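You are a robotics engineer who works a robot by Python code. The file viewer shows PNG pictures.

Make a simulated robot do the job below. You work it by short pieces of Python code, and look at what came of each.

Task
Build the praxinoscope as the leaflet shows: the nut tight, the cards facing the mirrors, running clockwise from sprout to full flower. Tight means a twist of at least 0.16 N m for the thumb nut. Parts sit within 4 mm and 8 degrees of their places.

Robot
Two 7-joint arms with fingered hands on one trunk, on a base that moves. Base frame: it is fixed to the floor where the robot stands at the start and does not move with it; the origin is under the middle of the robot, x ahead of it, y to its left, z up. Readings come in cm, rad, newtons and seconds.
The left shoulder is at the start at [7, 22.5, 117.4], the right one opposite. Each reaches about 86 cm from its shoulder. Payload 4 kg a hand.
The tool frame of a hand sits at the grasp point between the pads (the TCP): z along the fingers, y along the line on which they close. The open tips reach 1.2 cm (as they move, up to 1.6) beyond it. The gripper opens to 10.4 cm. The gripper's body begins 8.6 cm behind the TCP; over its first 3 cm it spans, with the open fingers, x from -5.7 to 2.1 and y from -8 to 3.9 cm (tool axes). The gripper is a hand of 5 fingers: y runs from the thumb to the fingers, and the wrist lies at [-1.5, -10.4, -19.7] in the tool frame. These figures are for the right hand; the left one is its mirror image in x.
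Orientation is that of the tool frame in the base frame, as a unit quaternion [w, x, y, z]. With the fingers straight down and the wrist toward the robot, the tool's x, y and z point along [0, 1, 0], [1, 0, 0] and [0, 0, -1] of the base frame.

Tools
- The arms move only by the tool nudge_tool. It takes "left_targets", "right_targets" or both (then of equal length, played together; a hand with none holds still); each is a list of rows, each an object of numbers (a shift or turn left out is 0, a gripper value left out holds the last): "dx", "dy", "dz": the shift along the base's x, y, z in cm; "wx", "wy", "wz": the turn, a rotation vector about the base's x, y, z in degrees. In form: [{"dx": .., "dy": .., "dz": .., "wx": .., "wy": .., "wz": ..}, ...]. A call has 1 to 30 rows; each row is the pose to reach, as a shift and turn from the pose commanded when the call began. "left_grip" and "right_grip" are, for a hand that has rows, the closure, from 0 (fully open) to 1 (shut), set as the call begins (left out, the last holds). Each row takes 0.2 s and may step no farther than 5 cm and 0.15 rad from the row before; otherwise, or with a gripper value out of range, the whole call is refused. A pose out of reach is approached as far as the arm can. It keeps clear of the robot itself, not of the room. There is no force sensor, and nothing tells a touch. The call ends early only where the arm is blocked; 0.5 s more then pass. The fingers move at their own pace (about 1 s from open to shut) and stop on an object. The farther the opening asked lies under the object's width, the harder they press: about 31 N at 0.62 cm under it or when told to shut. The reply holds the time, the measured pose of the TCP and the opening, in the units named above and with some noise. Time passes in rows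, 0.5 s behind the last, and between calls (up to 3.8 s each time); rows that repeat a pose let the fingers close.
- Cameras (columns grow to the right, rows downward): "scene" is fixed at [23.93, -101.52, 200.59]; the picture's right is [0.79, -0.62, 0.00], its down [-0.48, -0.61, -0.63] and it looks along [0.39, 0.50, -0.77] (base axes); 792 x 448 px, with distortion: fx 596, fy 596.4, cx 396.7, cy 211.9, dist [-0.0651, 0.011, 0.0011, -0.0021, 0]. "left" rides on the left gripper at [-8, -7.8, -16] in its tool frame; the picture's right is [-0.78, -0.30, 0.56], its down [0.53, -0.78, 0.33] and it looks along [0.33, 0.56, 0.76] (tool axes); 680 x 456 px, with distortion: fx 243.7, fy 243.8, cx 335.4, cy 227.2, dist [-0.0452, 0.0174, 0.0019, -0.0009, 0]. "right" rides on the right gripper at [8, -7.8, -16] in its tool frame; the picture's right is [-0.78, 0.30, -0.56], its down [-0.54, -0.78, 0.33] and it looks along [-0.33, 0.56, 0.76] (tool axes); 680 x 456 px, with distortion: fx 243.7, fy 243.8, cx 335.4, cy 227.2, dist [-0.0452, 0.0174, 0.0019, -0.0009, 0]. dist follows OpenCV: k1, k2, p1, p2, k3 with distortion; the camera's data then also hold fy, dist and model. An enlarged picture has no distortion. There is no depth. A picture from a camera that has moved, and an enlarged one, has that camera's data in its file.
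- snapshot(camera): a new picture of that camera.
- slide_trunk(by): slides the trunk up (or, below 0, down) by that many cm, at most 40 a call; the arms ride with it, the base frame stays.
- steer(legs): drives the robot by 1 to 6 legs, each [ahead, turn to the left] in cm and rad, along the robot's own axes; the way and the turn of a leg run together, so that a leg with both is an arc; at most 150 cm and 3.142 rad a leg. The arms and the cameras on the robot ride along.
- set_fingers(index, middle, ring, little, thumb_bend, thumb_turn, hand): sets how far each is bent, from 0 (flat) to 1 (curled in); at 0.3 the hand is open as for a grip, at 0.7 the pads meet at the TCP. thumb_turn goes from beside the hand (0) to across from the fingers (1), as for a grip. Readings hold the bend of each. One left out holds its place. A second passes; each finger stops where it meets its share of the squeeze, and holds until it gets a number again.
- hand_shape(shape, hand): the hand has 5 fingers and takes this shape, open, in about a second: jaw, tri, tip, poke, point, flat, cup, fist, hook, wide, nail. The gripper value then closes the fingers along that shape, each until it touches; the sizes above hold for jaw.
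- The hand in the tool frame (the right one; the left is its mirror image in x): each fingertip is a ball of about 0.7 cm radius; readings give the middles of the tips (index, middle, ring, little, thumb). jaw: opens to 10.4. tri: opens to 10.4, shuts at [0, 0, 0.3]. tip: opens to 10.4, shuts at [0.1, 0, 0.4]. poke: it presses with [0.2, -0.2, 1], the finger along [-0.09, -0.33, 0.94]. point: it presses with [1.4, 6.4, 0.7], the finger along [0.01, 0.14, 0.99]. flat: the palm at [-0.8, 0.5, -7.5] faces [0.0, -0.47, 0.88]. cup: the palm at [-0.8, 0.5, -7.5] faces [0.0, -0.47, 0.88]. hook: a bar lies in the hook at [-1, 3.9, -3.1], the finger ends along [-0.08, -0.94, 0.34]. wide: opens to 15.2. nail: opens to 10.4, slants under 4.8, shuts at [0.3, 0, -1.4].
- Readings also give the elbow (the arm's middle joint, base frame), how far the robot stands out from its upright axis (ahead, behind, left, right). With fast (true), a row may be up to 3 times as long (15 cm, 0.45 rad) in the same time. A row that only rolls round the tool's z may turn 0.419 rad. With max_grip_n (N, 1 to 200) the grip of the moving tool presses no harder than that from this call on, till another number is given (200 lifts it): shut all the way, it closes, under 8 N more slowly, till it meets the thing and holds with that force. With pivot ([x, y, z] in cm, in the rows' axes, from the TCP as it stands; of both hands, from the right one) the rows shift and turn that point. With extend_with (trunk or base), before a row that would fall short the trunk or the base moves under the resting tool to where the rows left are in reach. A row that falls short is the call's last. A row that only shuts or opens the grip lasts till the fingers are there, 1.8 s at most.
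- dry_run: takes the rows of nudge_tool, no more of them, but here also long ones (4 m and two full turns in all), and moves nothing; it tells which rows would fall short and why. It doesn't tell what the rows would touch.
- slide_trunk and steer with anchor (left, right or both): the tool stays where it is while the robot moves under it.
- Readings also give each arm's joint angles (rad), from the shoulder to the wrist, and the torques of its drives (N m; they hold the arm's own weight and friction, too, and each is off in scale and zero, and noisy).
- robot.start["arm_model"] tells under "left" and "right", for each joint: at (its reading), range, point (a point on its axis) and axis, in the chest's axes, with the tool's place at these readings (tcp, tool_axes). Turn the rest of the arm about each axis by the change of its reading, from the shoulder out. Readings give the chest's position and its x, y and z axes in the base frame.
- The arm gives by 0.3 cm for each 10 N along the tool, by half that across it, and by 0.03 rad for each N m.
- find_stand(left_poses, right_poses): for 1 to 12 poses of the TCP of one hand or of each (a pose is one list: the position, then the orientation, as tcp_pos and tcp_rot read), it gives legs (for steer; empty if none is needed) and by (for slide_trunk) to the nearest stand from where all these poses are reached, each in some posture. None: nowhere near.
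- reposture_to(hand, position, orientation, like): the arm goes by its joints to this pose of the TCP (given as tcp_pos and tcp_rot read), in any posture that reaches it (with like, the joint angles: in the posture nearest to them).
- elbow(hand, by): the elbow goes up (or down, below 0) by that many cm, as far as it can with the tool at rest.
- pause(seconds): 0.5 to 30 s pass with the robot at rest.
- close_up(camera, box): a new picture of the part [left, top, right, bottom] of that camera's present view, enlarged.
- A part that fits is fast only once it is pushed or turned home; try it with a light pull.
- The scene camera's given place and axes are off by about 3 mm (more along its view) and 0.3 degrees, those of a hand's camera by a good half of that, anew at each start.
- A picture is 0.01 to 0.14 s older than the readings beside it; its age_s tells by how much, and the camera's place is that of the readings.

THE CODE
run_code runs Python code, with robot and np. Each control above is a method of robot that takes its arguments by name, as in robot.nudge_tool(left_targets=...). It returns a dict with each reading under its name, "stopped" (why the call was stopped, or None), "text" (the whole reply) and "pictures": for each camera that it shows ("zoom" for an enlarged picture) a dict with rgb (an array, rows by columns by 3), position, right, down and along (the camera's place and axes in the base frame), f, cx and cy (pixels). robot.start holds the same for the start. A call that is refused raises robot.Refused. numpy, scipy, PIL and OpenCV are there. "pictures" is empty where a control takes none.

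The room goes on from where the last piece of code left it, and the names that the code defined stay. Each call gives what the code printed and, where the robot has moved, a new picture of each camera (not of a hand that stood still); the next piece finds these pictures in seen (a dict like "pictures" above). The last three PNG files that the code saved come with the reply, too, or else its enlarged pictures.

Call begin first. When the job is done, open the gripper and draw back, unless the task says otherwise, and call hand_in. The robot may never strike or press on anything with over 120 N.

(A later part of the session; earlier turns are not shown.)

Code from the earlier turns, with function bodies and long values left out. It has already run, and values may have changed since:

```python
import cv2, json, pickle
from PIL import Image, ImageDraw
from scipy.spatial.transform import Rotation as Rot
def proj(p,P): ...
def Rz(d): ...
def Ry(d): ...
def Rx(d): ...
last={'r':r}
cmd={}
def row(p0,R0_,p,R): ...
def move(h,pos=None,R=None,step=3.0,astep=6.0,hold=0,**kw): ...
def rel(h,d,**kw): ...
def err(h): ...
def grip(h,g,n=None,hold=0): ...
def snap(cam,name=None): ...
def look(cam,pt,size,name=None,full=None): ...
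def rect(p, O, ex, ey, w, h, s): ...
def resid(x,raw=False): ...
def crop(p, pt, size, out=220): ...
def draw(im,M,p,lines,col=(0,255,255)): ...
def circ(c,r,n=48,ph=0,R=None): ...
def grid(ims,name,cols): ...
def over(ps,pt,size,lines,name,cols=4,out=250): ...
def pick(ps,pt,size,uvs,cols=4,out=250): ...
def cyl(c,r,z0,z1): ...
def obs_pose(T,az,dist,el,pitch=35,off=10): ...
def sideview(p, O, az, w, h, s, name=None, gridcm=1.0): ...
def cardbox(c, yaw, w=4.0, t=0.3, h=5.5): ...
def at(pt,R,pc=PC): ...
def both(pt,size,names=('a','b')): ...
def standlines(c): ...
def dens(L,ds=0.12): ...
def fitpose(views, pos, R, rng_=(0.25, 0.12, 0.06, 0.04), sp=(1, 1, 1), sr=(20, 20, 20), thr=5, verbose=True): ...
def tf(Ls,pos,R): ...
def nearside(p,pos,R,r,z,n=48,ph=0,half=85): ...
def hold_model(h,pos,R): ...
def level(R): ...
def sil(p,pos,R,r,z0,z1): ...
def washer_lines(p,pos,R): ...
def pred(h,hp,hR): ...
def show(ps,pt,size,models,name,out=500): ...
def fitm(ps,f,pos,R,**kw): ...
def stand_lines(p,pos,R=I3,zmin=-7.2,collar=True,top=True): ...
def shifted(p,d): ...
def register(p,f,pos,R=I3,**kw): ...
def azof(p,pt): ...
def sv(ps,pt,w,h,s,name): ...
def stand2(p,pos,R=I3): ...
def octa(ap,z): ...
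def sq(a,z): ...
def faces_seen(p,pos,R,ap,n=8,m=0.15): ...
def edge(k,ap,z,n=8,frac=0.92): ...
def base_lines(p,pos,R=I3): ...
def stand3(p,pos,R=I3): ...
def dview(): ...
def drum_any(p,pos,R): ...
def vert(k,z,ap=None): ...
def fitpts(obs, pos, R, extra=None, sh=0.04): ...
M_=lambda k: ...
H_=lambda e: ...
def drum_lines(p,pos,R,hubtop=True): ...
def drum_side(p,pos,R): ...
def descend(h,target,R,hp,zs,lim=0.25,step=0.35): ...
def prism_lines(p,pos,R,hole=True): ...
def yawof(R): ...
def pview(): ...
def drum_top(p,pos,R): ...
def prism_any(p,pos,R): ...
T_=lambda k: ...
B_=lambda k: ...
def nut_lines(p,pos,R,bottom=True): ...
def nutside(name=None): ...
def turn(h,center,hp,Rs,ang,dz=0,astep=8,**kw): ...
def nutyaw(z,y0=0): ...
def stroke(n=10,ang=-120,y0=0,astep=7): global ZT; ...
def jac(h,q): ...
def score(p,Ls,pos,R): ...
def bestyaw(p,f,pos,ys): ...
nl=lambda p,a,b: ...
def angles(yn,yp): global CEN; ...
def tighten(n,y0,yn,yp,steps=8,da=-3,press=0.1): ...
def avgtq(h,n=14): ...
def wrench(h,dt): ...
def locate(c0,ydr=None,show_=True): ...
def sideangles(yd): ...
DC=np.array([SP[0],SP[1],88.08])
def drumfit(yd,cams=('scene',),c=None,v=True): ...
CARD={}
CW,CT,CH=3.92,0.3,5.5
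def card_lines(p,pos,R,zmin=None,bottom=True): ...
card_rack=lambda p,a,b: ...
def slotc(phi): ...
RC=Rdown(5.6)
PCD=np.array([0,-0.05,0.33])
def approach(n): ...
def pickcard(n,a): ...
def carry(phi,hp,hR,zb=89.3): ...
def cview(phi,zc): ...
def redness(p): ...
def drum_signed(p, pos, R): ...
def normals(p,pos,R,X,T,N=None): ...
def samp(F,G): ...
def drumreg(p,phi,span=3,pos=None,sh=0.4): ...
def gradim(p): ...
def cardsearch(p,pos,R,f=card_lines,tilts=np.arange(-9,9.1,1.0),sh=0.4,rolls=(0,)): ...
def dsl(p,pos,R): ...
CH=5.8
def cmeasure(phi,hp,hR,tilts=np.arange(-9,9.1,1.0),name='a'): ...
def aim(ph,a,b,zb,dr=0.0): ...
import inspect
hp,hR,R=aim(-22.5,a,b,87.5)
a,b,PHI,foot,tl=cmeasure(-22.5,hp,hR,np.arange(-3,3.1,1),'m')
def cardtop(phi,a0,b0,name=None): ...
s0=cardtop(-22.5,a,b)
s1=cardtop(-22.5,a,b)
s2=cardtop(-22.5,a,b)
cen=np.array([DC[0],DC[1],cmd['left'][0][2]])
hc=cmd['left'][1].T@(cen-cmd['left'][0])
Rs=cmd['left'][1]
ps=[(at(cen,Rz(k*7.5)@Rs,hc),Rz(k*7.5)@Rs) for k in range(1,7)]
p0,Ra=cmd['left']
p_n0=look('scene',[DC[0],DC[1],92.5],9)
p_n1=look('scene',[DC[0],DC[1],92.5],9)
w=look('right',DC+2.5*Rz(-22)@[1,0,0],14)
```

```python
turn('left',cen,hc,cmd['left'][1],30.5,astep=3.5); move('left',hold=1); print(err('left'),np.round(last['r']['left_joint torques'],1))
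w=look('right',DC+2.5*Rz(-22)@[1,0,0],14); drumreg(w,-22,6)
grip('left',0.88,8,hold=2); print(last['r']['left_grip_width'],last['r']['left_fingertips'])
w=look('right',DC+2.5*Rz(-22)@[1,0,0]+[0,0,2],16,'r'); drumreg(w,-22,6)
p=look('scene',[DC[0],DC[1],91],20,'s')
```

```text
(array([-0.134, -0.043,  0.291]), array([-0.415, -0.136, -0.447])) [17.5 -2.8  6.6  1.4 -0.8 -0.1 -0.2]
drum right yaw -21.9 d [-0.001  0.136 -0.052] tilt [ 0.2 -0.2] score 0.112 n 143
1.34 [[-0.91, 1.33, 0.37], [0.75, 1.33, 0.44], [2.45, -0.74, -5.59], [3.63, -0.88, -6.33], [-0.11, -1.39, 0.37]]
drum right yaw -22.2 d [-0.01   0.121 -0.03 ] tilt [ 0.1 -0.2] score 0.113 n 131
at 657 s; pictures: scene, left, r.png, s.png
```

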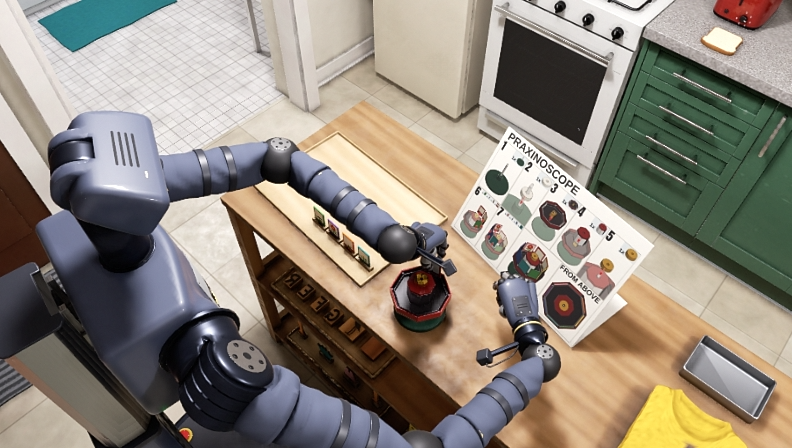

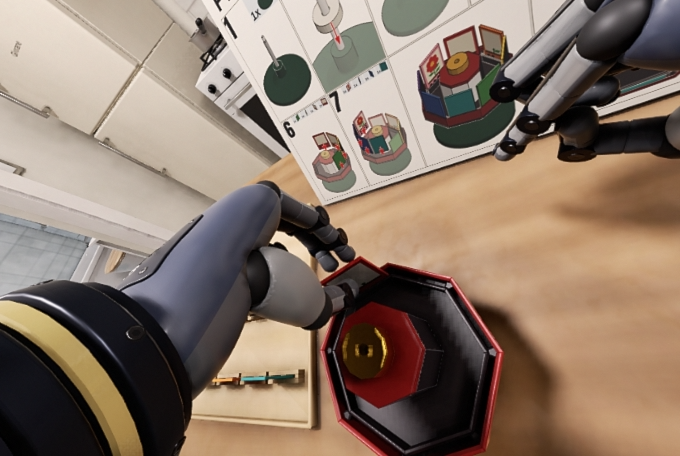

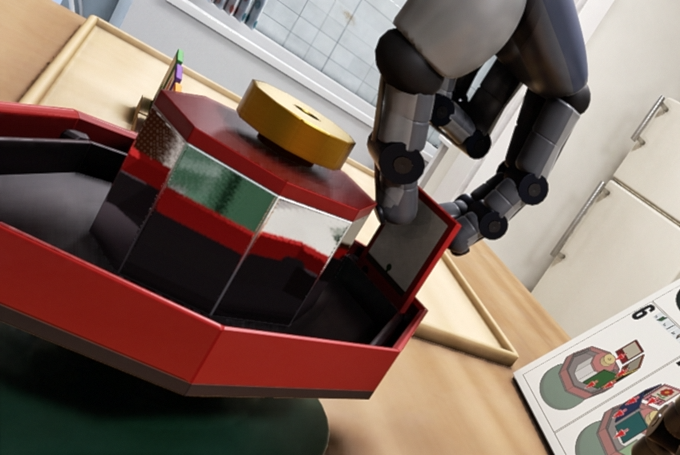

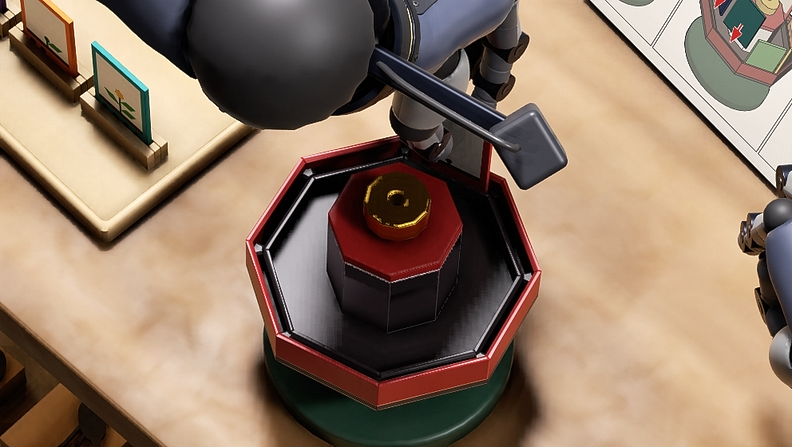

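```python
rel('left',[0,0,3],step=0.6); rel('left',[0,0,5],step=1.5)
w=look('right',DC+2.5*Rz(-22)@[1,0,0]+[0,0,2],16,'r'); drumreg(w,-22,6)
print({k:np.round(v,2) for k,v in CARD.items()},PCD,cmd['left'][0])
c=CARD['orange']
move('left',at([c[0],c[1],99],RC,PCD),RC,step=2.5,astep=4)
a,b,pl=approach('orange')
Image.fromarray(draw(pl['rgb'],pl,tf(card_rack(pl,a,b),a,b)) if False else pl['rgb']).save('l.png')
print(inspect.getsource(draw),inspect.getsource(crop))
```

```text
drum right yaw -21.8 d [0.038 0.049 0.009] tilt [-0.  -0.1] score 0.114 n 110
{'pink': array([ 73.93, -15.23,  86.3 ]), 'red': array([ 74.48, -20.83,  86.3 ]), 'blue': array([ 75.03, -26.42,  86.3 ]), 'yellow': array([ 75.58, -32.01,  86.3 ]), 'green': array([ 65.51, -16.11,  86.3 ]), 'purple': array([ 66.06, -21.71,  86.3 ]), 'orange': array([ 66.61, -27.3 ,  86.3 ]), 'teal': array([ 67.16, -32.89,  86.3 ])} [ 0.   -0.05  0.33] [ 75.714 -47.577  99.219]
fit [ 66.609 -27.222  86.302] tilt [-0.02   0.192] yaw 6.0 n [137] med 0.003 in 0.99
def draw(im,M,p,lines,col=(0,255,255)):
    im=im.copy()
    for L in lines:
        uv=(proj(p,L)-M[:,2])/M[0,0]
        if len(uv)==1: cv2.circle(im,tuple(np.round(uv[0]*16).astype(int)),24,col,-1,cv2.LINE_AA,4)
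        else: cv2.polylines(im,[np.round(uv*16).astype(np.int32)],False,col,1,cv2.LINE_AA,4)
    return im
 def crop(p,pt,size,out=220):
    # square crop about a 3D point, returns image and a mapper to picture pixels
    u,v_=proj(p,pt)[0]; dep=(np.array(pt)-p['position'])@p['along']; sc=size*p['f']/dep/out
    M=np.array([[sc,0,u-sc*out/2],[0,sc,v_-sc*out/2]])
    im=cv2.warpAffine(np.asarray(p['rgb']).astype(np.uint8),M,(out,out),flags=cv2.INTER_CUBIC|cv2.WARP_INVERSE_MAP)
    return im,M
at 664 s; pictures: scene, left, r.png, l.png
```

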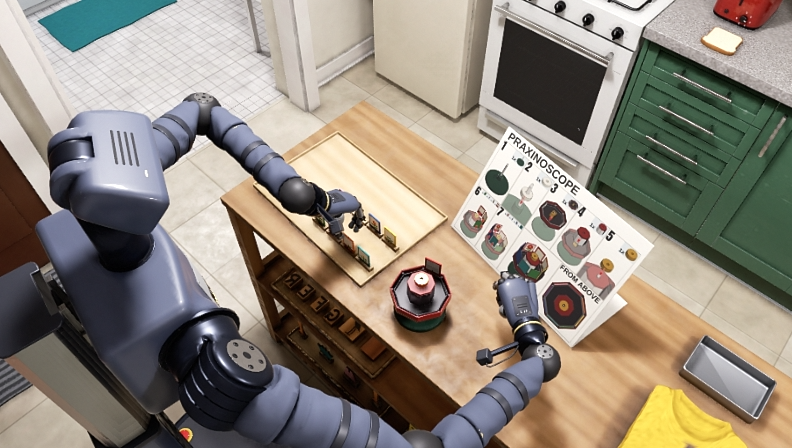

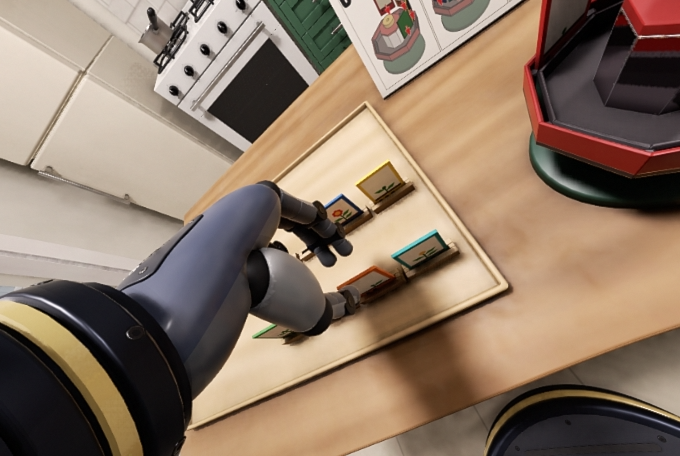

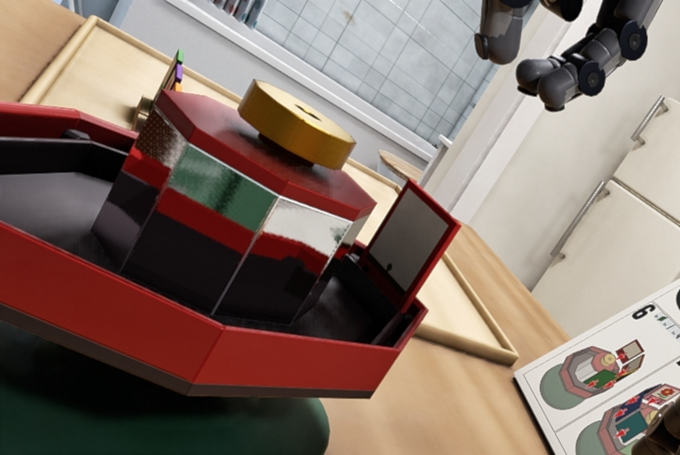

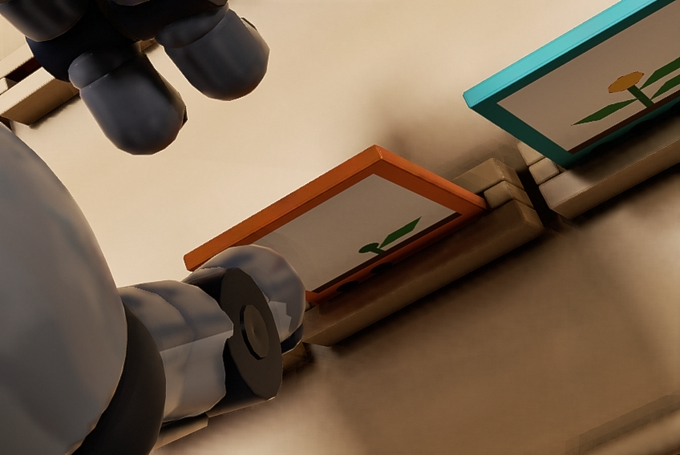

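```python
(hp,hR),pl,a,b=pickcard('orange',a)
Image.fromarray(draw(*crop(pl,a-[0,0,2.5],9,600),pl,tf(card_lines(pl,a,b),a,b))).save('l.png'); print(hp,hR)
```

```text
w 0.01 [[-0.85, 0.39, 0.5], [0.88, 0.54, 0.28], [0.02, -0.89, 0.27]] [13.3  1.1  6.1  2.5 -0.7 -0.  -0.2]
w 0.01 [[-0.77, 0.3, 0.39], [1.0, 0.57, 0.37], [0.08, -0.85, 0.27]] [12.9  1.   6.9  1.5 -0.8  0.1 -0.1]
fit [ 66.489 -27.353  88.29 ] tilt [-2.069 -2.858] yaw 5.6 n [73] med 0.007 in 0.88
[-0.148 -0.185 -0.81 ] [[ 0.001  0.999 -0.046]
 [ 0.999 -0.002 -0.041]
 [-0.041 -0.046 -0.998]]
at 669 s; pictures: scene, left, l.png
```

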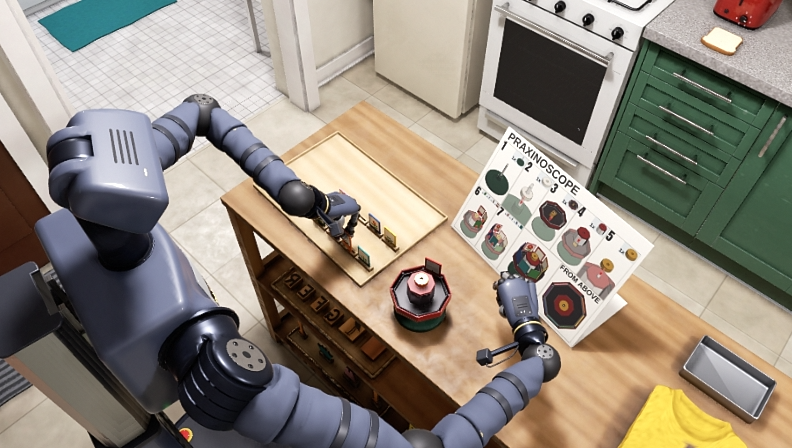

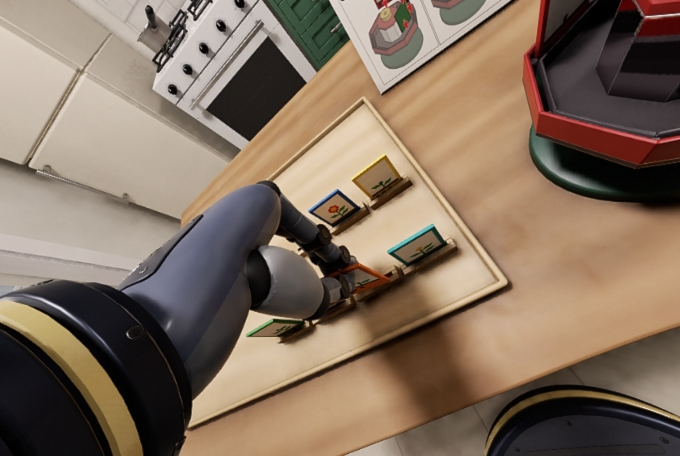

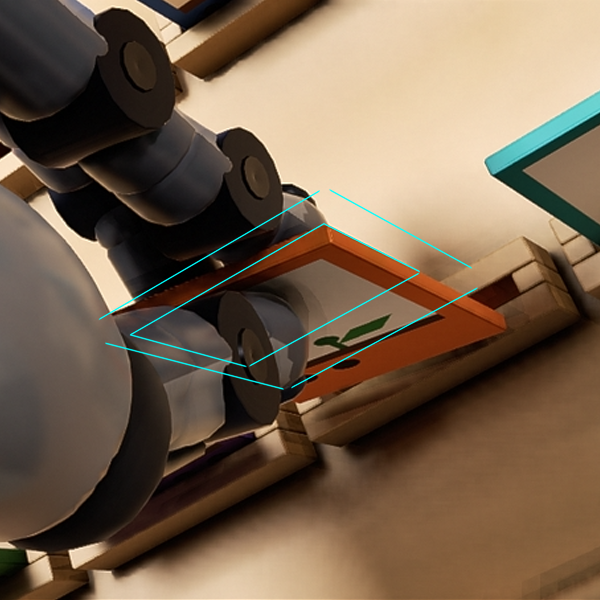

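```python
a0=a.copy()
pl=look('left',a0-[0,0,2.5],9,'l'); ps=look('scene',a0-[0,0,2.5],14,'s'); pr=look('right',a0-[0,0,2.5],14,'r')
```

```text
at 669 s; pictures: l.png, s.png, r.png
```

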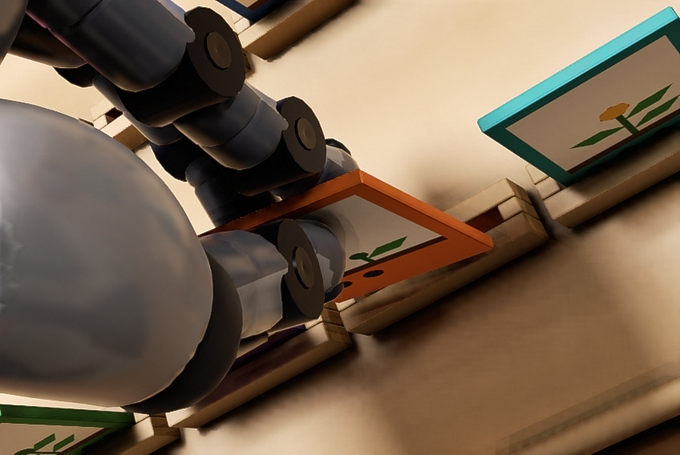

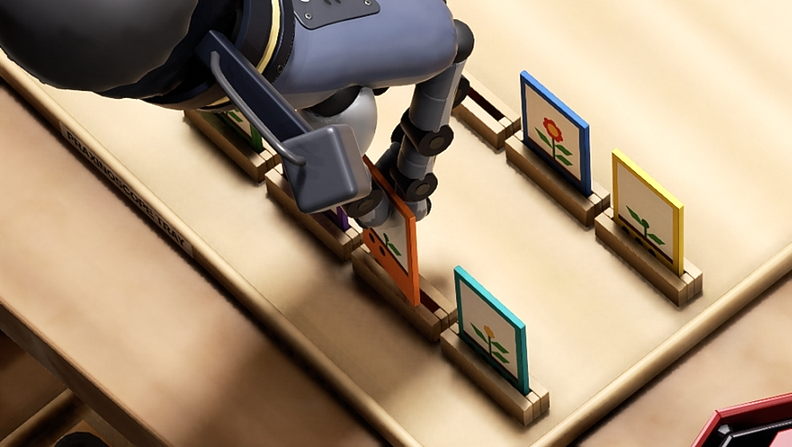

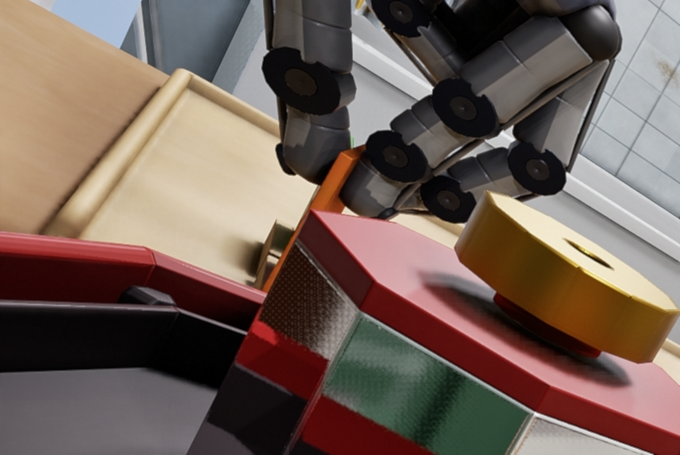

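```python
x=-CT/2
obs=[(pl,[x,-CW/2,0],(360,183)),(pl,[-x,-CW/2,0],(360,170)),(pl,[x,-CW/2,-CH],(492,249)),(pl,[x,-1.64,-0.32],(356,195)),(pl,[x,-1.64,-3.75],(444,237)),
     (ps,[0,CW/2,0],(364,156)),(ps,[0,-CW/2,0],(413,216)),(ps,[0,-CW/2,-CH],(417,305))]
a,b=fitpts(obs,a0,Rz(0))
a,b=fitm([pl,ps],card_lines,a,b,sp=(.2,.2,.2),sr=(3,3,3),rng_=(0.15,0.1,0.05))
Image.fromarray(np.hstack([draw(*crop(p,a-[0,0,2.5],9,600),p,tf(card_lines(p,a,b),a,b)) for p in (pl,ps)])).save('l.png'); hp,hR=hold_model('left',a,b); print(hp,hR)
```

```text
pts [ 66.486 -27.01   87.863] tilt [2.422 0.643] yaw -3.4 extra [] rms 0.051 shifts [-0.031 -0.035 -0.024  0.031  0.035  0.024]
fit [ 66.275 -27.22   88.309] tilt [1.632 0.113] yaw -3.0 n [154, 171] med 0.006 in 0.82
[ 0.005 -0.385 -0.829] [[-0.15   0.989 -0.001]
 [ 0.988  0.15   0.029]
 [ 0.028  0.003 -1.   ]]
at 669 s; pictures: l.png
```

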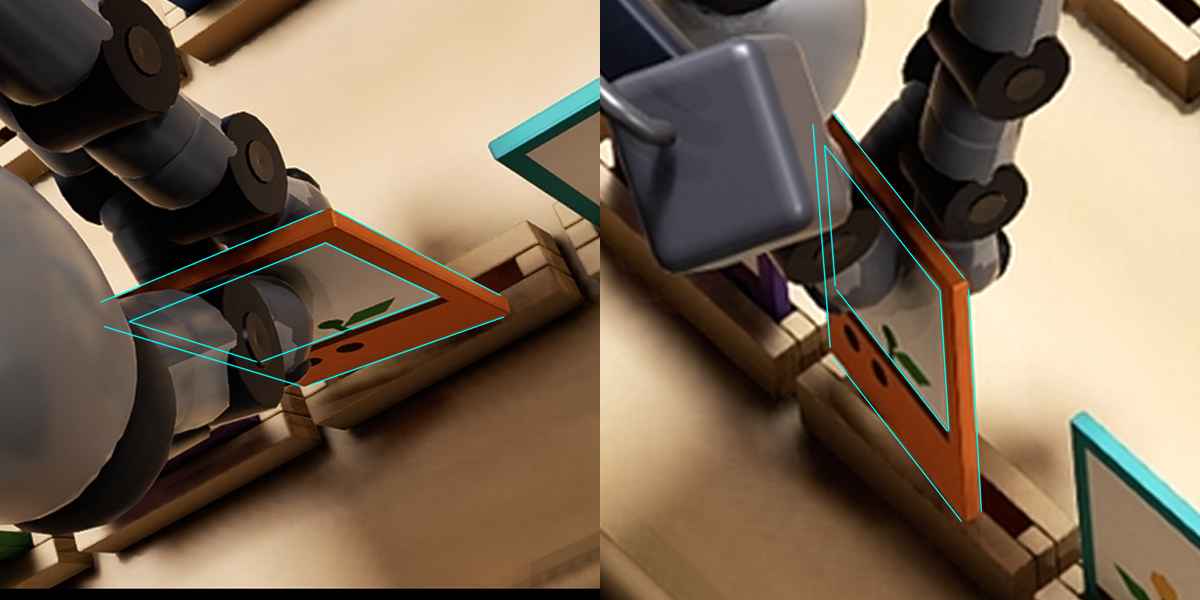

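```python
carry(-22,hp,hR,zb=89.3)
a,b,PHI,foot,tl=cmeasure(-22,hp,hR,np.arange(-7,7.1,1),'m'); print(err('left'),last['r']['left_fingertips'])
```

```text
drum left yaw -22.0 d [0.091 0.059 0.09 ] tilt [ 0.1 -0.1] score 0.140 n 130
drum right yaw -21.5 d [-0.024  0.031  0.031] tilt [ 0.  -0.1] score 0.118 n 116
card right tilt 0.0 shift [0.12 0.36] score 35.3
card left tilt -1 shift [ 0.06 -0.14] score 26.4
fit [ 75.915 -52.724  95.087] tilt [1.195 1.087] yaw -21.9 n [83, 90] med 0.004 in 0.80
FOOT radial 0.33 tangential -0.40 height 1.21 tilt [0.7 1.5] yaw -0.1 phi -21.8
(array([-0.125,  0.025,  0.187]), array([-0.457,  0.296, -0.295])) [[-0.97, 0.63, 0.44], [0.88, 0.61, 0.35], [2.46, -0.41, -6.55], [3.68, -0.52, -7.07], [0.05, -0.79, 0.28]]
at 675 s; pictures: scene, left, m.png
```

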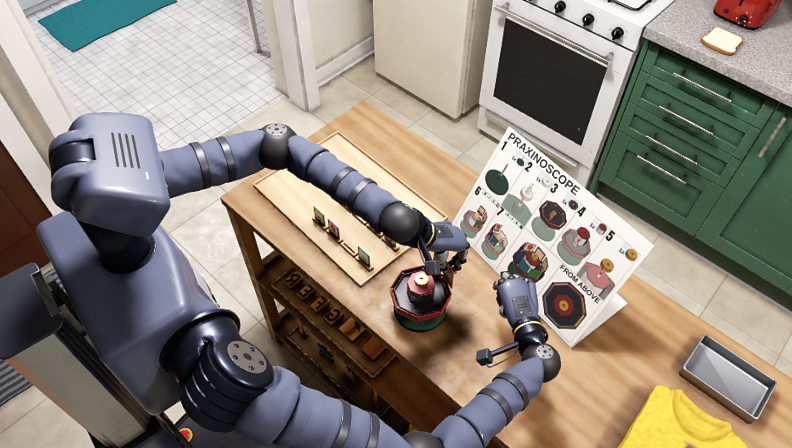

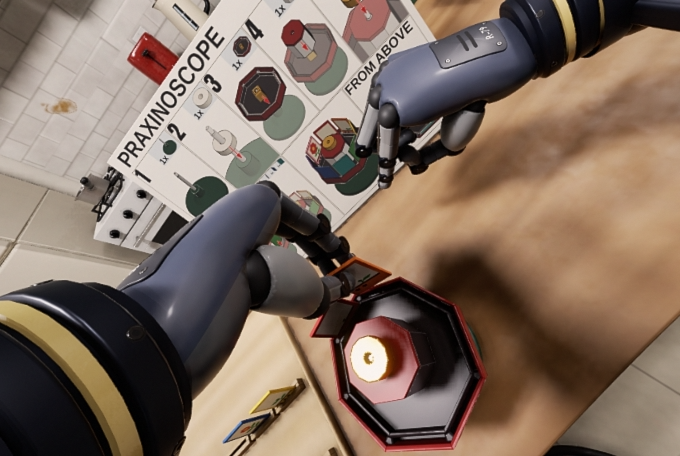

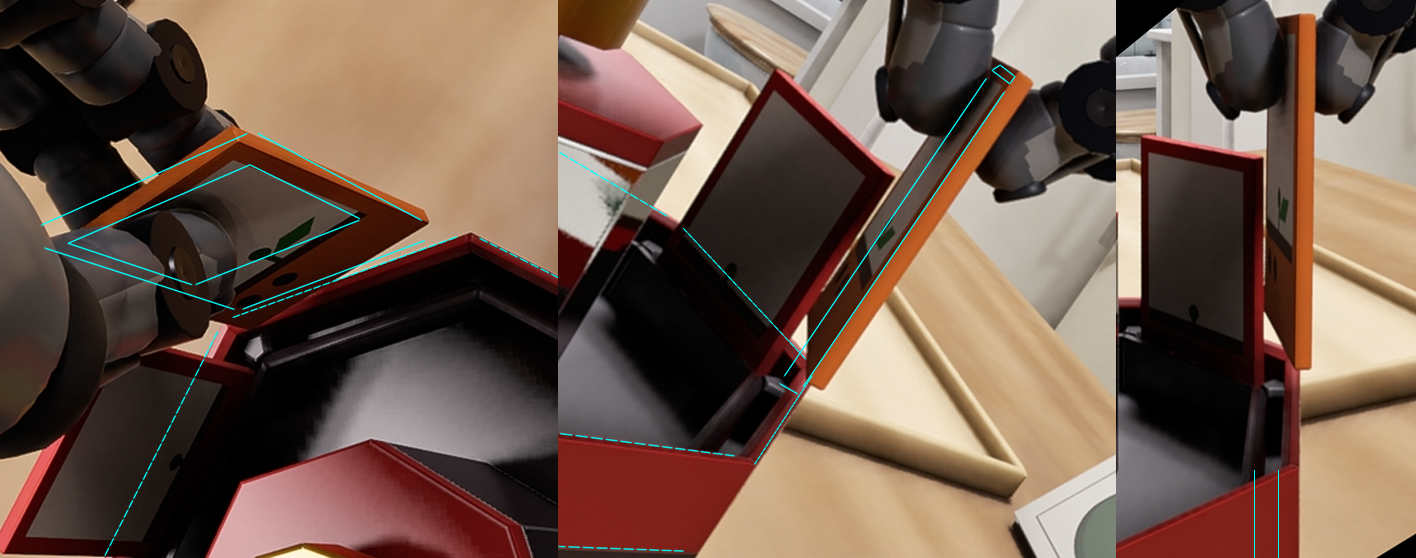

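```python
def tipprior(hp,hR):
    F=np.array(last['r']['left_fingertips']); i,m,t=F[0],F[1],F[4]; d=m-i
    yaw=np.degrees(np.arctan2(d[1],d[0])); cur=np.degrees(np.arctan2(hR[1,1],hR[0,1]))
    mid=((i+m)/2+t)/2; piv=hR.T@(mid-hp); piv[0]=0
    Rn=Rz(yaw+0.8-cur)@hR; q=hp+hR@piv; q=q+Rn[:,0]*((mid-q)@Rn[:,0]+0.04)
    print('tips yaw %.1f (model %.1f)'%(yaw,cur),'mid',mid)
    return q-Rn@piv,Rn
def cardsearch2(p,pos,R,tilts,yaws,sh=0.35):
    best=None; piv=np.array([0,0,-1.0]); im=gradim(p); sc=p['f']/((pos-p['position'])@p['along']); best=(-1,)
    g_=np.arange(-sh,sh+.01,0.035); S=np.array([(a,b) for a in g_ for b in g_])
    for yw in yaws:
      for t in tilts:
        Rn=R@Ry(t)@Rz(yw); pn=pos+R@piv-Rn@piv; XT=[dens(L,0.2) for L in card_lines(p,pn,Rn,zmin=min(-3.9,88.1-pos[2]) if pos[2]<93.9 else None)]; X=np.vstack([a for a,b in XT]); T=np.vstack([b for a,b in XT])
        uv,n=normals(p,pn,Rn,X,T); G=uv[None]+S[:,None]*sc; d=0.035*sc
        s=np.minimum(np.sqrt(sum((samp(im[...,c],G+d*n)-samp(im[...,c],G-d*n))**2 for c in range(3))),45).mean(1); i=s.argmax()
        if s[i]>best[0]: best=(s[i],t,S[i],pn,Rn,yw)
    print('card',p['cam'],'tilt',best[1],'yaw',best[5],'shift',best[2],'score %.1f'%best[0])
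    return best[3]+best[2][0]*p['right']+best[2][1]*p['down'],best[4]
def cmeasure(phi,hp,hR,tilts=np.arange(-6,6.1,1.0),name='m',tips=True):
    if tips: hp,hR=tipprior(hp,hR)
    a0,b0=pred('left',hp,hR); pl,pr,wl,wr=cview(phi,(a0[2]-2.9+87.5)/2+0.8)
    dl=drumreg(wl,phi,2); dr=drumreg(wr,phi,2); ph=(yawof(dl[1])+yawof(dr[1]))/2
    ql=shifted(pl,dl[0]-DC); qr=shifted(pr,dr[0]-DC)
    ar,br=cardsearch2(qr,a0,b0,tilts,(-2,0,2)); al,bl=cardsearch(ql,ar,br,tilts=[-1,0,1],rolls=(-2,0,2),sh=0.4)
    a,b=fitm((ql,qr),card_lines,(al+ar)/2,bl,sp=(.3,.3,.3),sr=(3,3,3),rng_=(0.2,0.12,0.08,0.05))
    a,b=fitm((ql,qr),card_lines,a,b,sp=(.3,.3,.3),sr=(3,3,3),rng_=(0.1,0.06))
    foot=Rz(-ph)@(a+b@[0,0,-CH]-slotc(ph)); tl=np.degrees((Rz(-ph)@b[:,2])[:2])
    print('FOOT radial %.2f tangential %.2f height %.2f'%tuple(foot),'tilt',np.round(tl,1),'yaw %.1f'%(yawof(b)-ph),'phi %.1f'%ph)
    if name:
        e=Rz(ph)@[1,0,0]; t=Rz(ph)@[0,1,0]; O=slotc(ph)-t*CW/2
        s=rect(qr,O-2.5*e+[0,0,7.5],e,[0,0,-1],5,9.3,60).copy()
        for dx in (-0.2,0.2): cv2.line(s,(int(150+dx*60),470),(int(150+dx*60),557),(0,255,255),1)
        ims=[draw(*crop(p,slotc(ph)+[0,0,2.5],9.5,558),p,tf(card_lines(p,a,b),a,b)+tf(dsl(p,DC,d[1]),DC,d[1])) for p,d in [(ql,dl),(qr,dr)]]
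        Image.fromarray(np.hstack(ims+[s[:558]])).save(name+'.png')
    return a,b,ph,foot,tl
a,b,PHI,foot,tl=cmeasure(-22,hp,hR)
```

```text
tips yaw -0.6 (model 8.6) mid [ 0.003 -0.085  0.338]
drum left yaw -22.1 d [0.091 0.057 0.097] tilt [ 0.1 -0.1] score 0.140 n 132
drum right yaw -21.5 d [-0.018  0.026  0.034] tilt [ 0.  -0.1] score 0.118 n 117
card right tilt 1.0 yaw 2 shift [ 0.035 -0.105] score 36.9
card left tilt 0 shift [0.2  0.04] score 31.2
fit [ 76.012 -52.415  95.203] tilt [2.286 3.848] yaw -13.2 n [96, 127] med 0.007 in 0.97
fit [ 76.014 -52.413  95.195] tilt [2.302 3.948] yaw -13.3 n [93, 129] med 0.007 in 0.95
FOOT radial 0.31 tangential -0.38 height 1.33 tilt [0.7 4.5] yaw 8.6 phi -21.8
at 675 s; pictures: m.png
```

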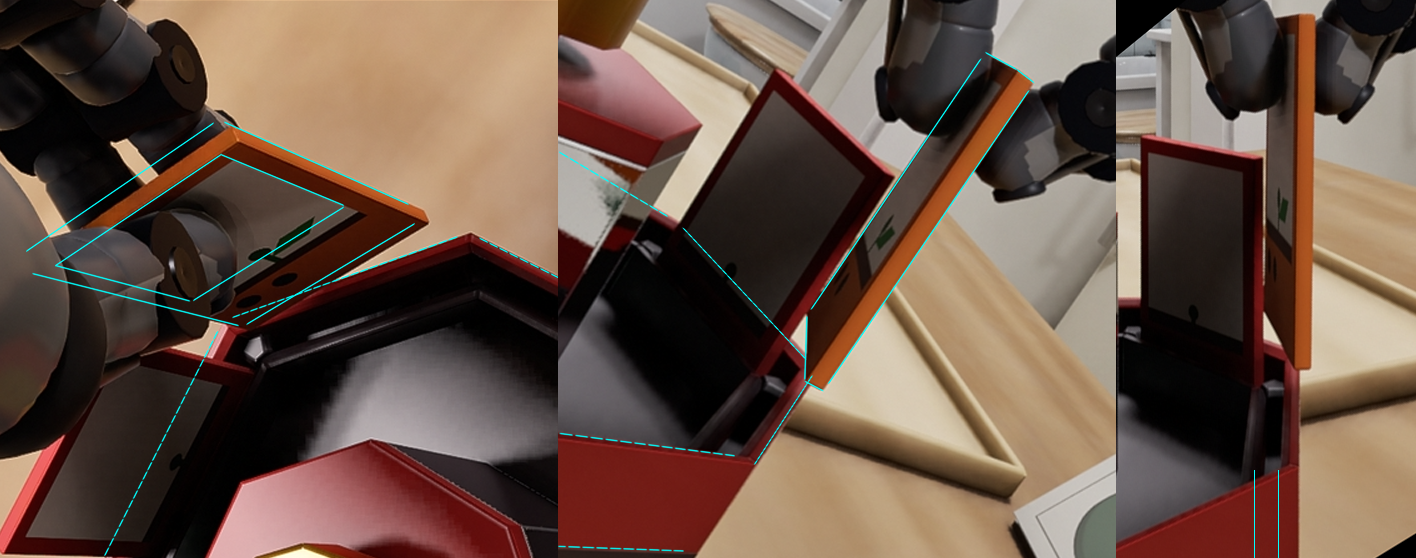

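```python
from scipy.ndimage import map_coordinates, gaussian_filter
def chroma(rgb):
    x=np.asarray(rgb).astype(float)+3; return x/x.sum(-1,keepdims=True)
def cardness(p,c0,sg=0.075):
    c=chroma(cv2.GaussianBlur(np.asarray(p['rgb']).astype(np.float32),(0,0),0.8)); g=np.array([1,1,1])/3; u=(c0-g); L=np.linalg.norm(u); u=u/L
    d=c-g; al=d@u; pe=np.linalg.norm(d-al[...,None]*u,axis=-1)
    return (np.clip((al/L-0.35)/0.45,0,1)*np.exp(-(pe/(0.04+0.22*np.maximum(al,0)))**2/2)).astype(np.float32)
def pproj(p,X):
    d=X-p['position']; z=d@p['along']; return np.stack([p['cx']+p['f']*(d@p['right'])/z,p['cy']+p['f']*(d@p['down'])/z],-1)
def _edges():
    h=np.array([CT/2,CW/2,CH/2]); c=np.array([0,0,-CH/2]); X=[];T=[];A=[];B=[];C=[]
    for ax in range(3):
        a,b=[i for i in range(3) if i!=ax]; n=max(2,int(2*h[ax]/0.22))
        for sa in (1,-1):
            for sb in (1,-1):
                for s in (np.arange(n)+.5)/n*2-1:
                    P=c.copy(); P[a]+=sa*h[a]; P[b]+=sb*h[b]; P[ax]+=s*h[ax]*0.97; X.append(P); T.append(np.eye(3)[ax]); A.append(sa*np.eye(3)[a]); B.append(sb*np.eye(3)[b])
    X2=[];T2=[]
    for s in np.linspace(-1,1,14):
        X2+=[[-CT/2,1.5*s,-0.32],[-CT/2,1.5*s,-3.83],[-CT/2,1.64,-2+1.5*s],[-CT/2,-1.64,-2+1.5*s]]; T2+=[[0,1,0],[0,1,0],[0,0,1],[0,0,1]]
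    return [np.array(v,float) for v in (X,T,A,B,X2,T2)]
EDG=_edges()
def cscore(p,F,pos,R,dd,zmin=-1e9):
    X,T,A,B,X2,T2=EDG; sc=p['f']/((pos[0]-p['position'])@p['along']); v=np.einsum('pji,pj->pi',R,p['position']-pos)
    def sm(uv): return map_coordinates(F,[uv[...,1].ravel(),uv[...,0].ravel()],order=1,mode='nearest').reshape(uv.shape[:-1])
    def part(X,T,cen,sign):
        W=pos[:,None]+np.einsum('pij,nj->pni',R,X); uv=pproj(p,W); t=pproj(p,W+0.05*np.einsum('pij,nj->pni',R,T))-uv
        n=np.stack([t[...,1],-t[...,0]],-1); n/=np.linalg.norm(n,axis=-1,keepdims=True)+1e-9
        c=pproj(p,pos+R@cen); n*=np.sign(((uv-c[:,None])*n).sum(-1))[...,None]*sign*dd*sc
        return np.clip(sm(uv-n)-sm(uv+n),-0.3,0.8)*(W[...,2]>zmin)
    w=v[:,None]-X[None]; sil=((w*A).sum(-1)>0)!=((w*B).sum(-1)>0)
    s=(part(X,T,np.array([0,0,-CH/2]),1)*sil).sum(1); f=np.clip((-v[:,0]/np.linalg.norm(v,axis=1)-0.05)/0.1,0,1)
    return s+f*part(X2,T2,np.array([-CT/2,0,-2.0]),-1).sum(1)
def cfit(ps,c0,a0,b0,sp=(.25,.3,.2),sr=(2.5,3,3),zmin=-1e9,seed=0,verbose=True):
    rg=np.random.default_rng(seed); F0=[cardness(p,c0) for p in ps]; piv=np.array([0,0,-1.2]); S=np.r_[sp,sr,[0.03]*3]; mu=np.zeros(9); sd=S.copy(); n=500
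    def poses(x):
        R=b0@Rot.from_rotvec(np.radians(x[:,3:6])).as_matrix(); return a0+b0@piv+x[:,:3]@b0.T-R@piv,R
    C=np.diag(sd**2)
    for it,dd in enumerate([.14]*5+[.1]*5+[.07]*5+[.05]*7):
        x=rg.multivariate_normal(mu,C,n); pos,R=poses(x); s=-0.5*((x/S)**2).sum(1)*0.6; parts=[]
        for k,(p,F) in enumerate(zip(ps,F0)):
            sc=p['f']/((a0-p['position'])@p['along']); Fb=cv2.GaussianBlur(F,(0,0),max(0.5,dd*sc*0.5))
            parts.append(cscore(p,Fb,pos+x[:,6:]*(1 if k else -1)*(len(ps)>1),R,dd,zmin)); s=s+parts[-1]
        e=x[np.argsort(-s)[:50]]; C=0.6*((e-mu).T@(e-mu))/50+0.4*C; mu=e.mean(0); n=300
    pos,R=poses(mu[None]); i=s.argmax()
    if verbose: print('cfit',np.round(mu,2),'scores',[round(float(q[i]),1) for q in parts])
    return pos[0],R[0]
pl,pr,wl,wr=cview(-22,90.7)
print(chroma(pl['rgb'])[::60,::60].shape)
hp2,hR2=tipprior(hp,hR); a0,b0=pred('left',hp2,hR2)
dl=drumreg(wl,-22,2); dr=drumreg(wr,-22,2); ql=shifted(pl,dl[0]-DC); qr=shifted(pr,dr[0]-DC)
uv=proj(qr,a+b@[0,-CW/2,-3])[0].astype(int); c0=chroma(qr['rgb'])[uv[1]-2:uv[1]+3,uv[0]-2:uv[0]+3].mean((0,1)); print(c0)
import time; t0=time.time()
for sd_ in (0,1): a,b=cfit([ql,qr],c0,a0,b0,seed=sd_); print(Rz(22)@(a+b@[0,0,-CH]-slotc(-22)),np.degrees((Rz(22)@b[:,2])[:2]),yawof(b),time.time()-t0)
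Image.fromarray(np.vstack([np.hstack([draw(*crop(p,slotc(-22)+[0,0,3.5],9.5,558),p,tf(card_lines(p,a,b),a,b)) for p in (ql,qr)]),
   np.hstack([crop(dict(p,rgb=np.repeat(cardness(p,c0)[...,None]*255,3,-1)),slotc(-22)+[0,0,3.5],9.5,558)[0] for p in (ql,qr)])])).save('m.png')
```

```text
(8, 12, 3)
tips yaw -0.6 (model 8.6) mid [ 0.003 -0.085  0.338]
drum left yaw -22.0 d [0.094 0.053 0.106] tilt [ 0.1 -0. ] score 0.141 n 133
drum right yaw -21.5 d [-0.019  0.016  0.039] tilt [ 0.  -0.1] score 0.117 n 114
[0.589 0.29  0.121]
cfit [-0.08 -0.16  0.07 -2.82  1.1   0.19  0.07  0.01  0.03] scores [60.9, 62.1]
[ 0.26  -0.372  1.299] [0.625 3.19 ] -13.387519613180954 1.8515174388885498
cfit [-0.08 -0.16  0.07 -2.82  1.12  0.17  0.07  0.01  0.04] scores [61.1, 62.0]
[ 0.26  -0.37   1.298] [0.638 3.186] -13.405568488808251 3.5571532249450684
at 675 s; pictures: m.png
```

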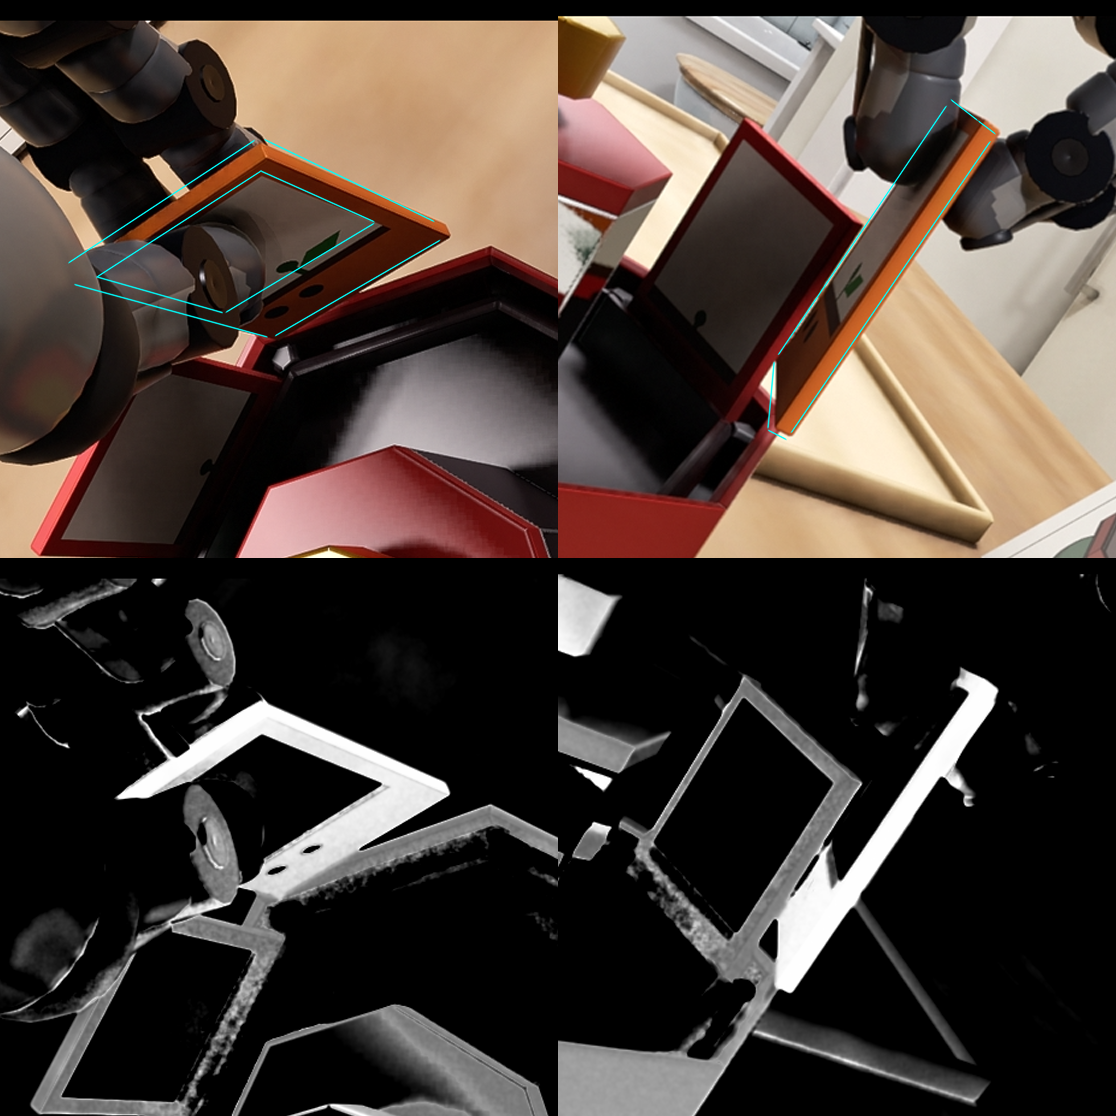

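```python
ims=[]
for n in ('teal','yellow','blue'):
    p=look('scene',CARD[n]-[0,0,2.5],12); aa,bb=fitm([p],card_rack,CARD[n],Rz(5.6),sp=(.3,.3,.02),sr=(.7,.1,1),rng_=(0.3,0.2,0.1,0.05))
    s=rect(p,aa+bb@[-CT/2,2.5,0.5],-bb[:,1],-bb[:,2],5,6.5,80).copy()
    for z in (0,0.32,3.75,4.0,4.25): cv2.line(s,(0,int((z+.5)*80)),(90,int((z+.5)*80)),(255,0,255),1)
    ims.append(s)
s=rect(ql,a+b@[-CT/2,2.5,0.5]-np.array([0.07,0.01,0.03]),-b[:,1],-b[:,2],5,6.5,80).copy()
for z in (0,0.32,3.75,4.0,4.25,5.8): cv2.line(s,(300,int((z+.5)*80)),(400,int((z+.5)*80)),(255,0,255),1)
Image.fromarray(np.hstack(ims+[s])).save('m.png')
```

```text
fit [ 67.163 -32.841  86.301] tilt [0.106 0.2  ] yaw 5.9 n [188] med 0.004 in 0.98
fit [ 75.599 -31.988  86.3  ] tilt [ 0.005 -0.225] yaw 6.1 n [54] med 0.004 in 0.89
fit [ 74.979 -26.343  86.3  ] tilt [-0.001  0.151] yaw 6.0 n [30] med 0.012 in 0.57
at 675 s; pictures: m.png
```

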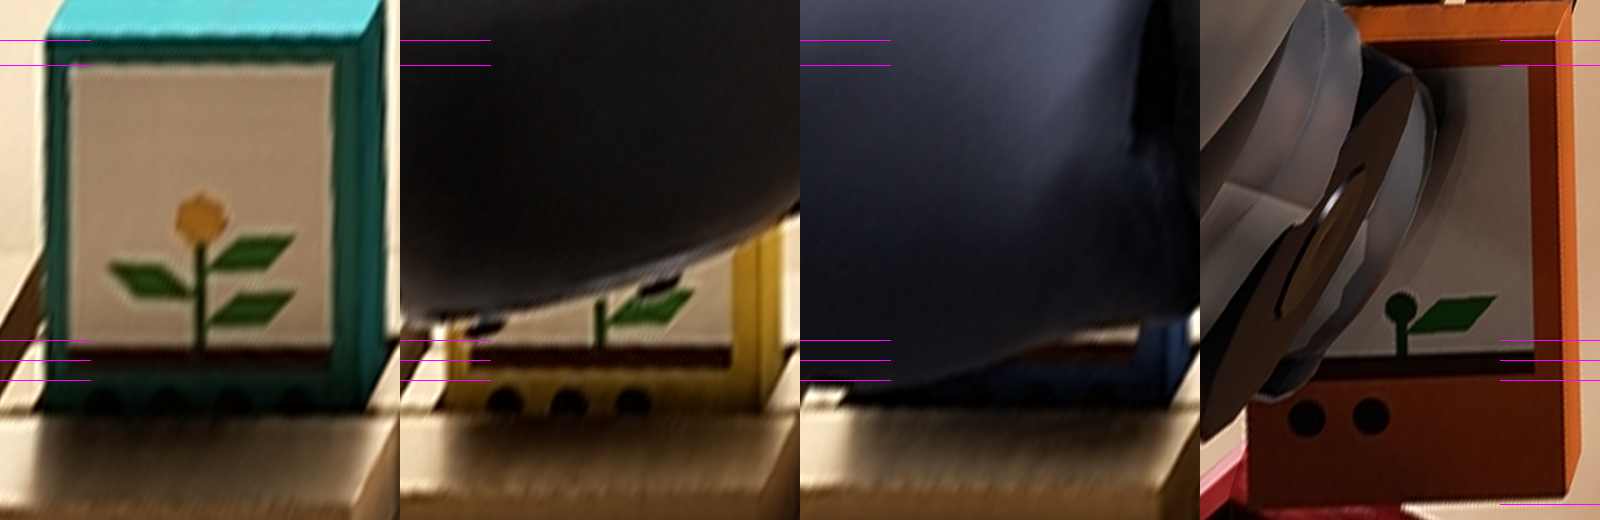

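```python
X2=EDG[4]; X2[np.isclose(X2[:,2],-3.83),2]=-4.08
COL={'orange':c0}
def cmeasure(phi,hp,hR,col,name='m',tips=True,sr=(2.5,3,3)):
    if tips: hp,hR=tipprior(hp,hR)
    a0,b0=pred('left',hp,hR); pl,pr,wl,wr=cview(phi,(a0[2]-2.9+87.5)/2+1.3)
    dl=drumreg(wl,phi,2); dr=drumreg(wr,phi,2); ph=(yawof(dl[1])+yawof(dr[1]))/2
    ql=shifted(pl,dl[0]-DC); qr=shifted(pr,dr[0]-DC)
    a,b=cfit([ql,qr],COL[col],a0,b0,sr=sr,zmin=87.6)
    foot=Rz(-ph)@(a+b@[0,0,-CH]-slotc(ph)); tl=np.degrees((Rz(-ph)@b[:,2])[:2])
    print('FOOT radial %.2f tangential %.2f height %.2f'%tuple(foot),'tilt',np.round(tl,1),'yaw %.1f'%(yawof(b)-ph),'phi %.1f'%ph,'top %.2f'%a[2])
    if name:
        e=Rz(ph)@[1,0,0]; t=Rz(ph)@[0,1,0]; O=slotc(ph)-t*CW/2
        s=rect(qr,O-2.5*e+[0,0,7.5],e,[0,0,-1],5,9.3,60).copy()
        for dx in (-0.2,0.2): cv2.line(s,(int(150+dx*60),470),(int(150+dx*60),557),(0,255,255),1)
        ims=[draw(*crop(p,slotc(ph)+[0,0,2.8],9.5,558),p,tf(card_lines(p,a,b),a,b)+tf(dsl(p,DC,d[1]),DC,d[1])) for p,d in [(ql,dl),(qr,dr)]]
        Image.fromarray(np.hstack(ims+[s[:558]])).save(name+'.png')
    return a,b,ph,foot,tl
a,b,PHI,foot,tl=cmeasure(-22,hp,hR,'orange')
```

```text
tips yaw -0.6 (model 8.6) mid [ 0.003 -0.085  0.338]
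drum left yaw -22.0 d [0.091 0.051 0.1  ] tilt [ 0.1 -0.1] score 0.141 n 133
drum right yaw -21.7 d [-0.006 -0.007  0.052] tilt [-0. -0.] score 0.118 n 123
cfit [-0.08 -0.13  0.05 -2.84  1.02  0.26  0.04  0.02  0.04] scores [64.9, 65.1]
FOOT radial 0.27 tangential -0.35 height 1.28 tilt [0.5 3.2] yaw 8.6 phi -21.9 top 95.15
at 675 s; pictures: m.png
```

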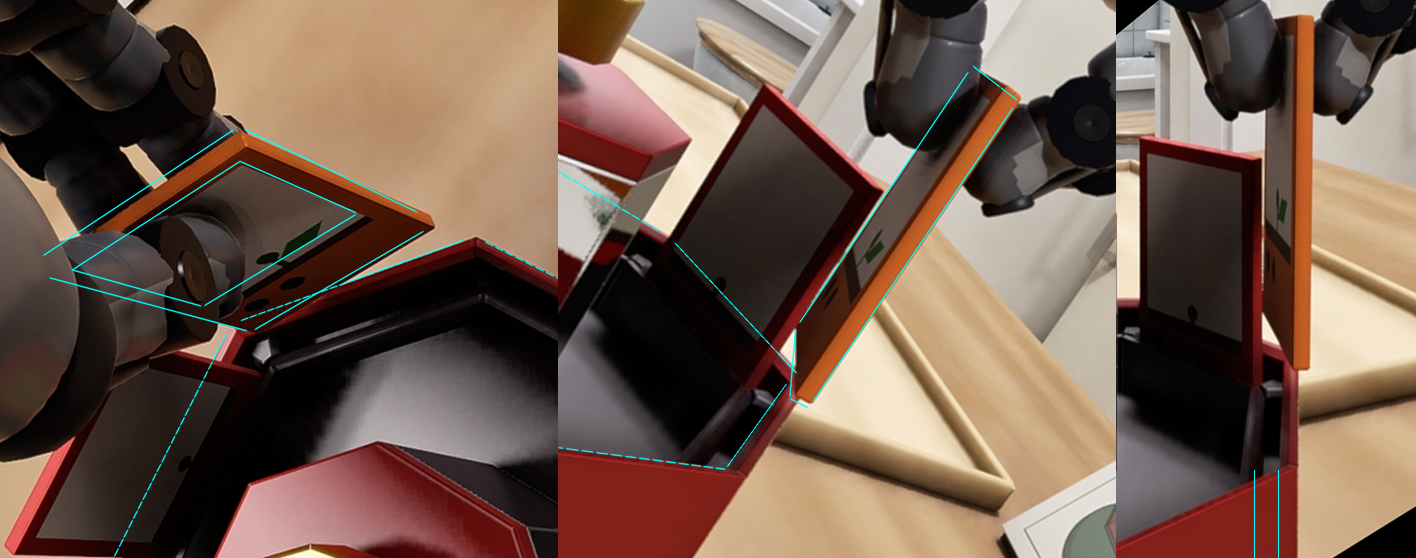

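```python
b_=b@Rx(1.6); a_=a+b@[0,0,-1.2]-b_@[0,0,-1.2]
hp,hR,R=aim(-21.9,a_,b_,89.0)
a,b,PHI,foot,tl=cmeasure(-22,hp,hR,'orange')
pl,pr,wl,wr=cview(-22,91)
for p in (pl,pr):
    aa,bb=cfit([p],COL['orange'],a,b); print(Rz(22)@(aa+bb@[0,0,-CH]-slotc(-22)),np.degrees((Rz(22)@bb[:,2])[:2]),yawof(bb))
```

```text
tips yaw -0.6 (model -0.1) mid [ 0.038 -0.08   0.372]
drum left yaw -22.3 d [ 0.167 -0.061 -0.009] tilt [ 0.  -0.1] score 0.135 n 130
drum right yaw -21.9 d [-0.017  0.01   0.023] tilt [-0.  -0.1] score 0.118 n 119
cfit [-0.1   0.11 -0.04 -2.6   0.85  0.04  0.04 -0.    0.01] scores [64.6, 57.7]
FOOT radial -0.09 tangential -0.08 height 0.88 tilt [0.9 2.6] yaw -0.1 phi -22.1 top 94.75
cfit [ 0.12 -0.03  0.02 -0.67  0.29 -0.42  0.    0.    0.  ] scores [66.1]
[ 0.003 -0.167  0.905] [1.157 3.257] -22.604296397427184
cfit [ 0.01  0.12  0.02  0.93 -0.15 -0.    0.   -0.    0.  ] scores [58.3]
[-0.072  0.104  0.888] [0.713 1.662] -22.169928482673697
at 677 s; pictures: scene, left, m.png
```

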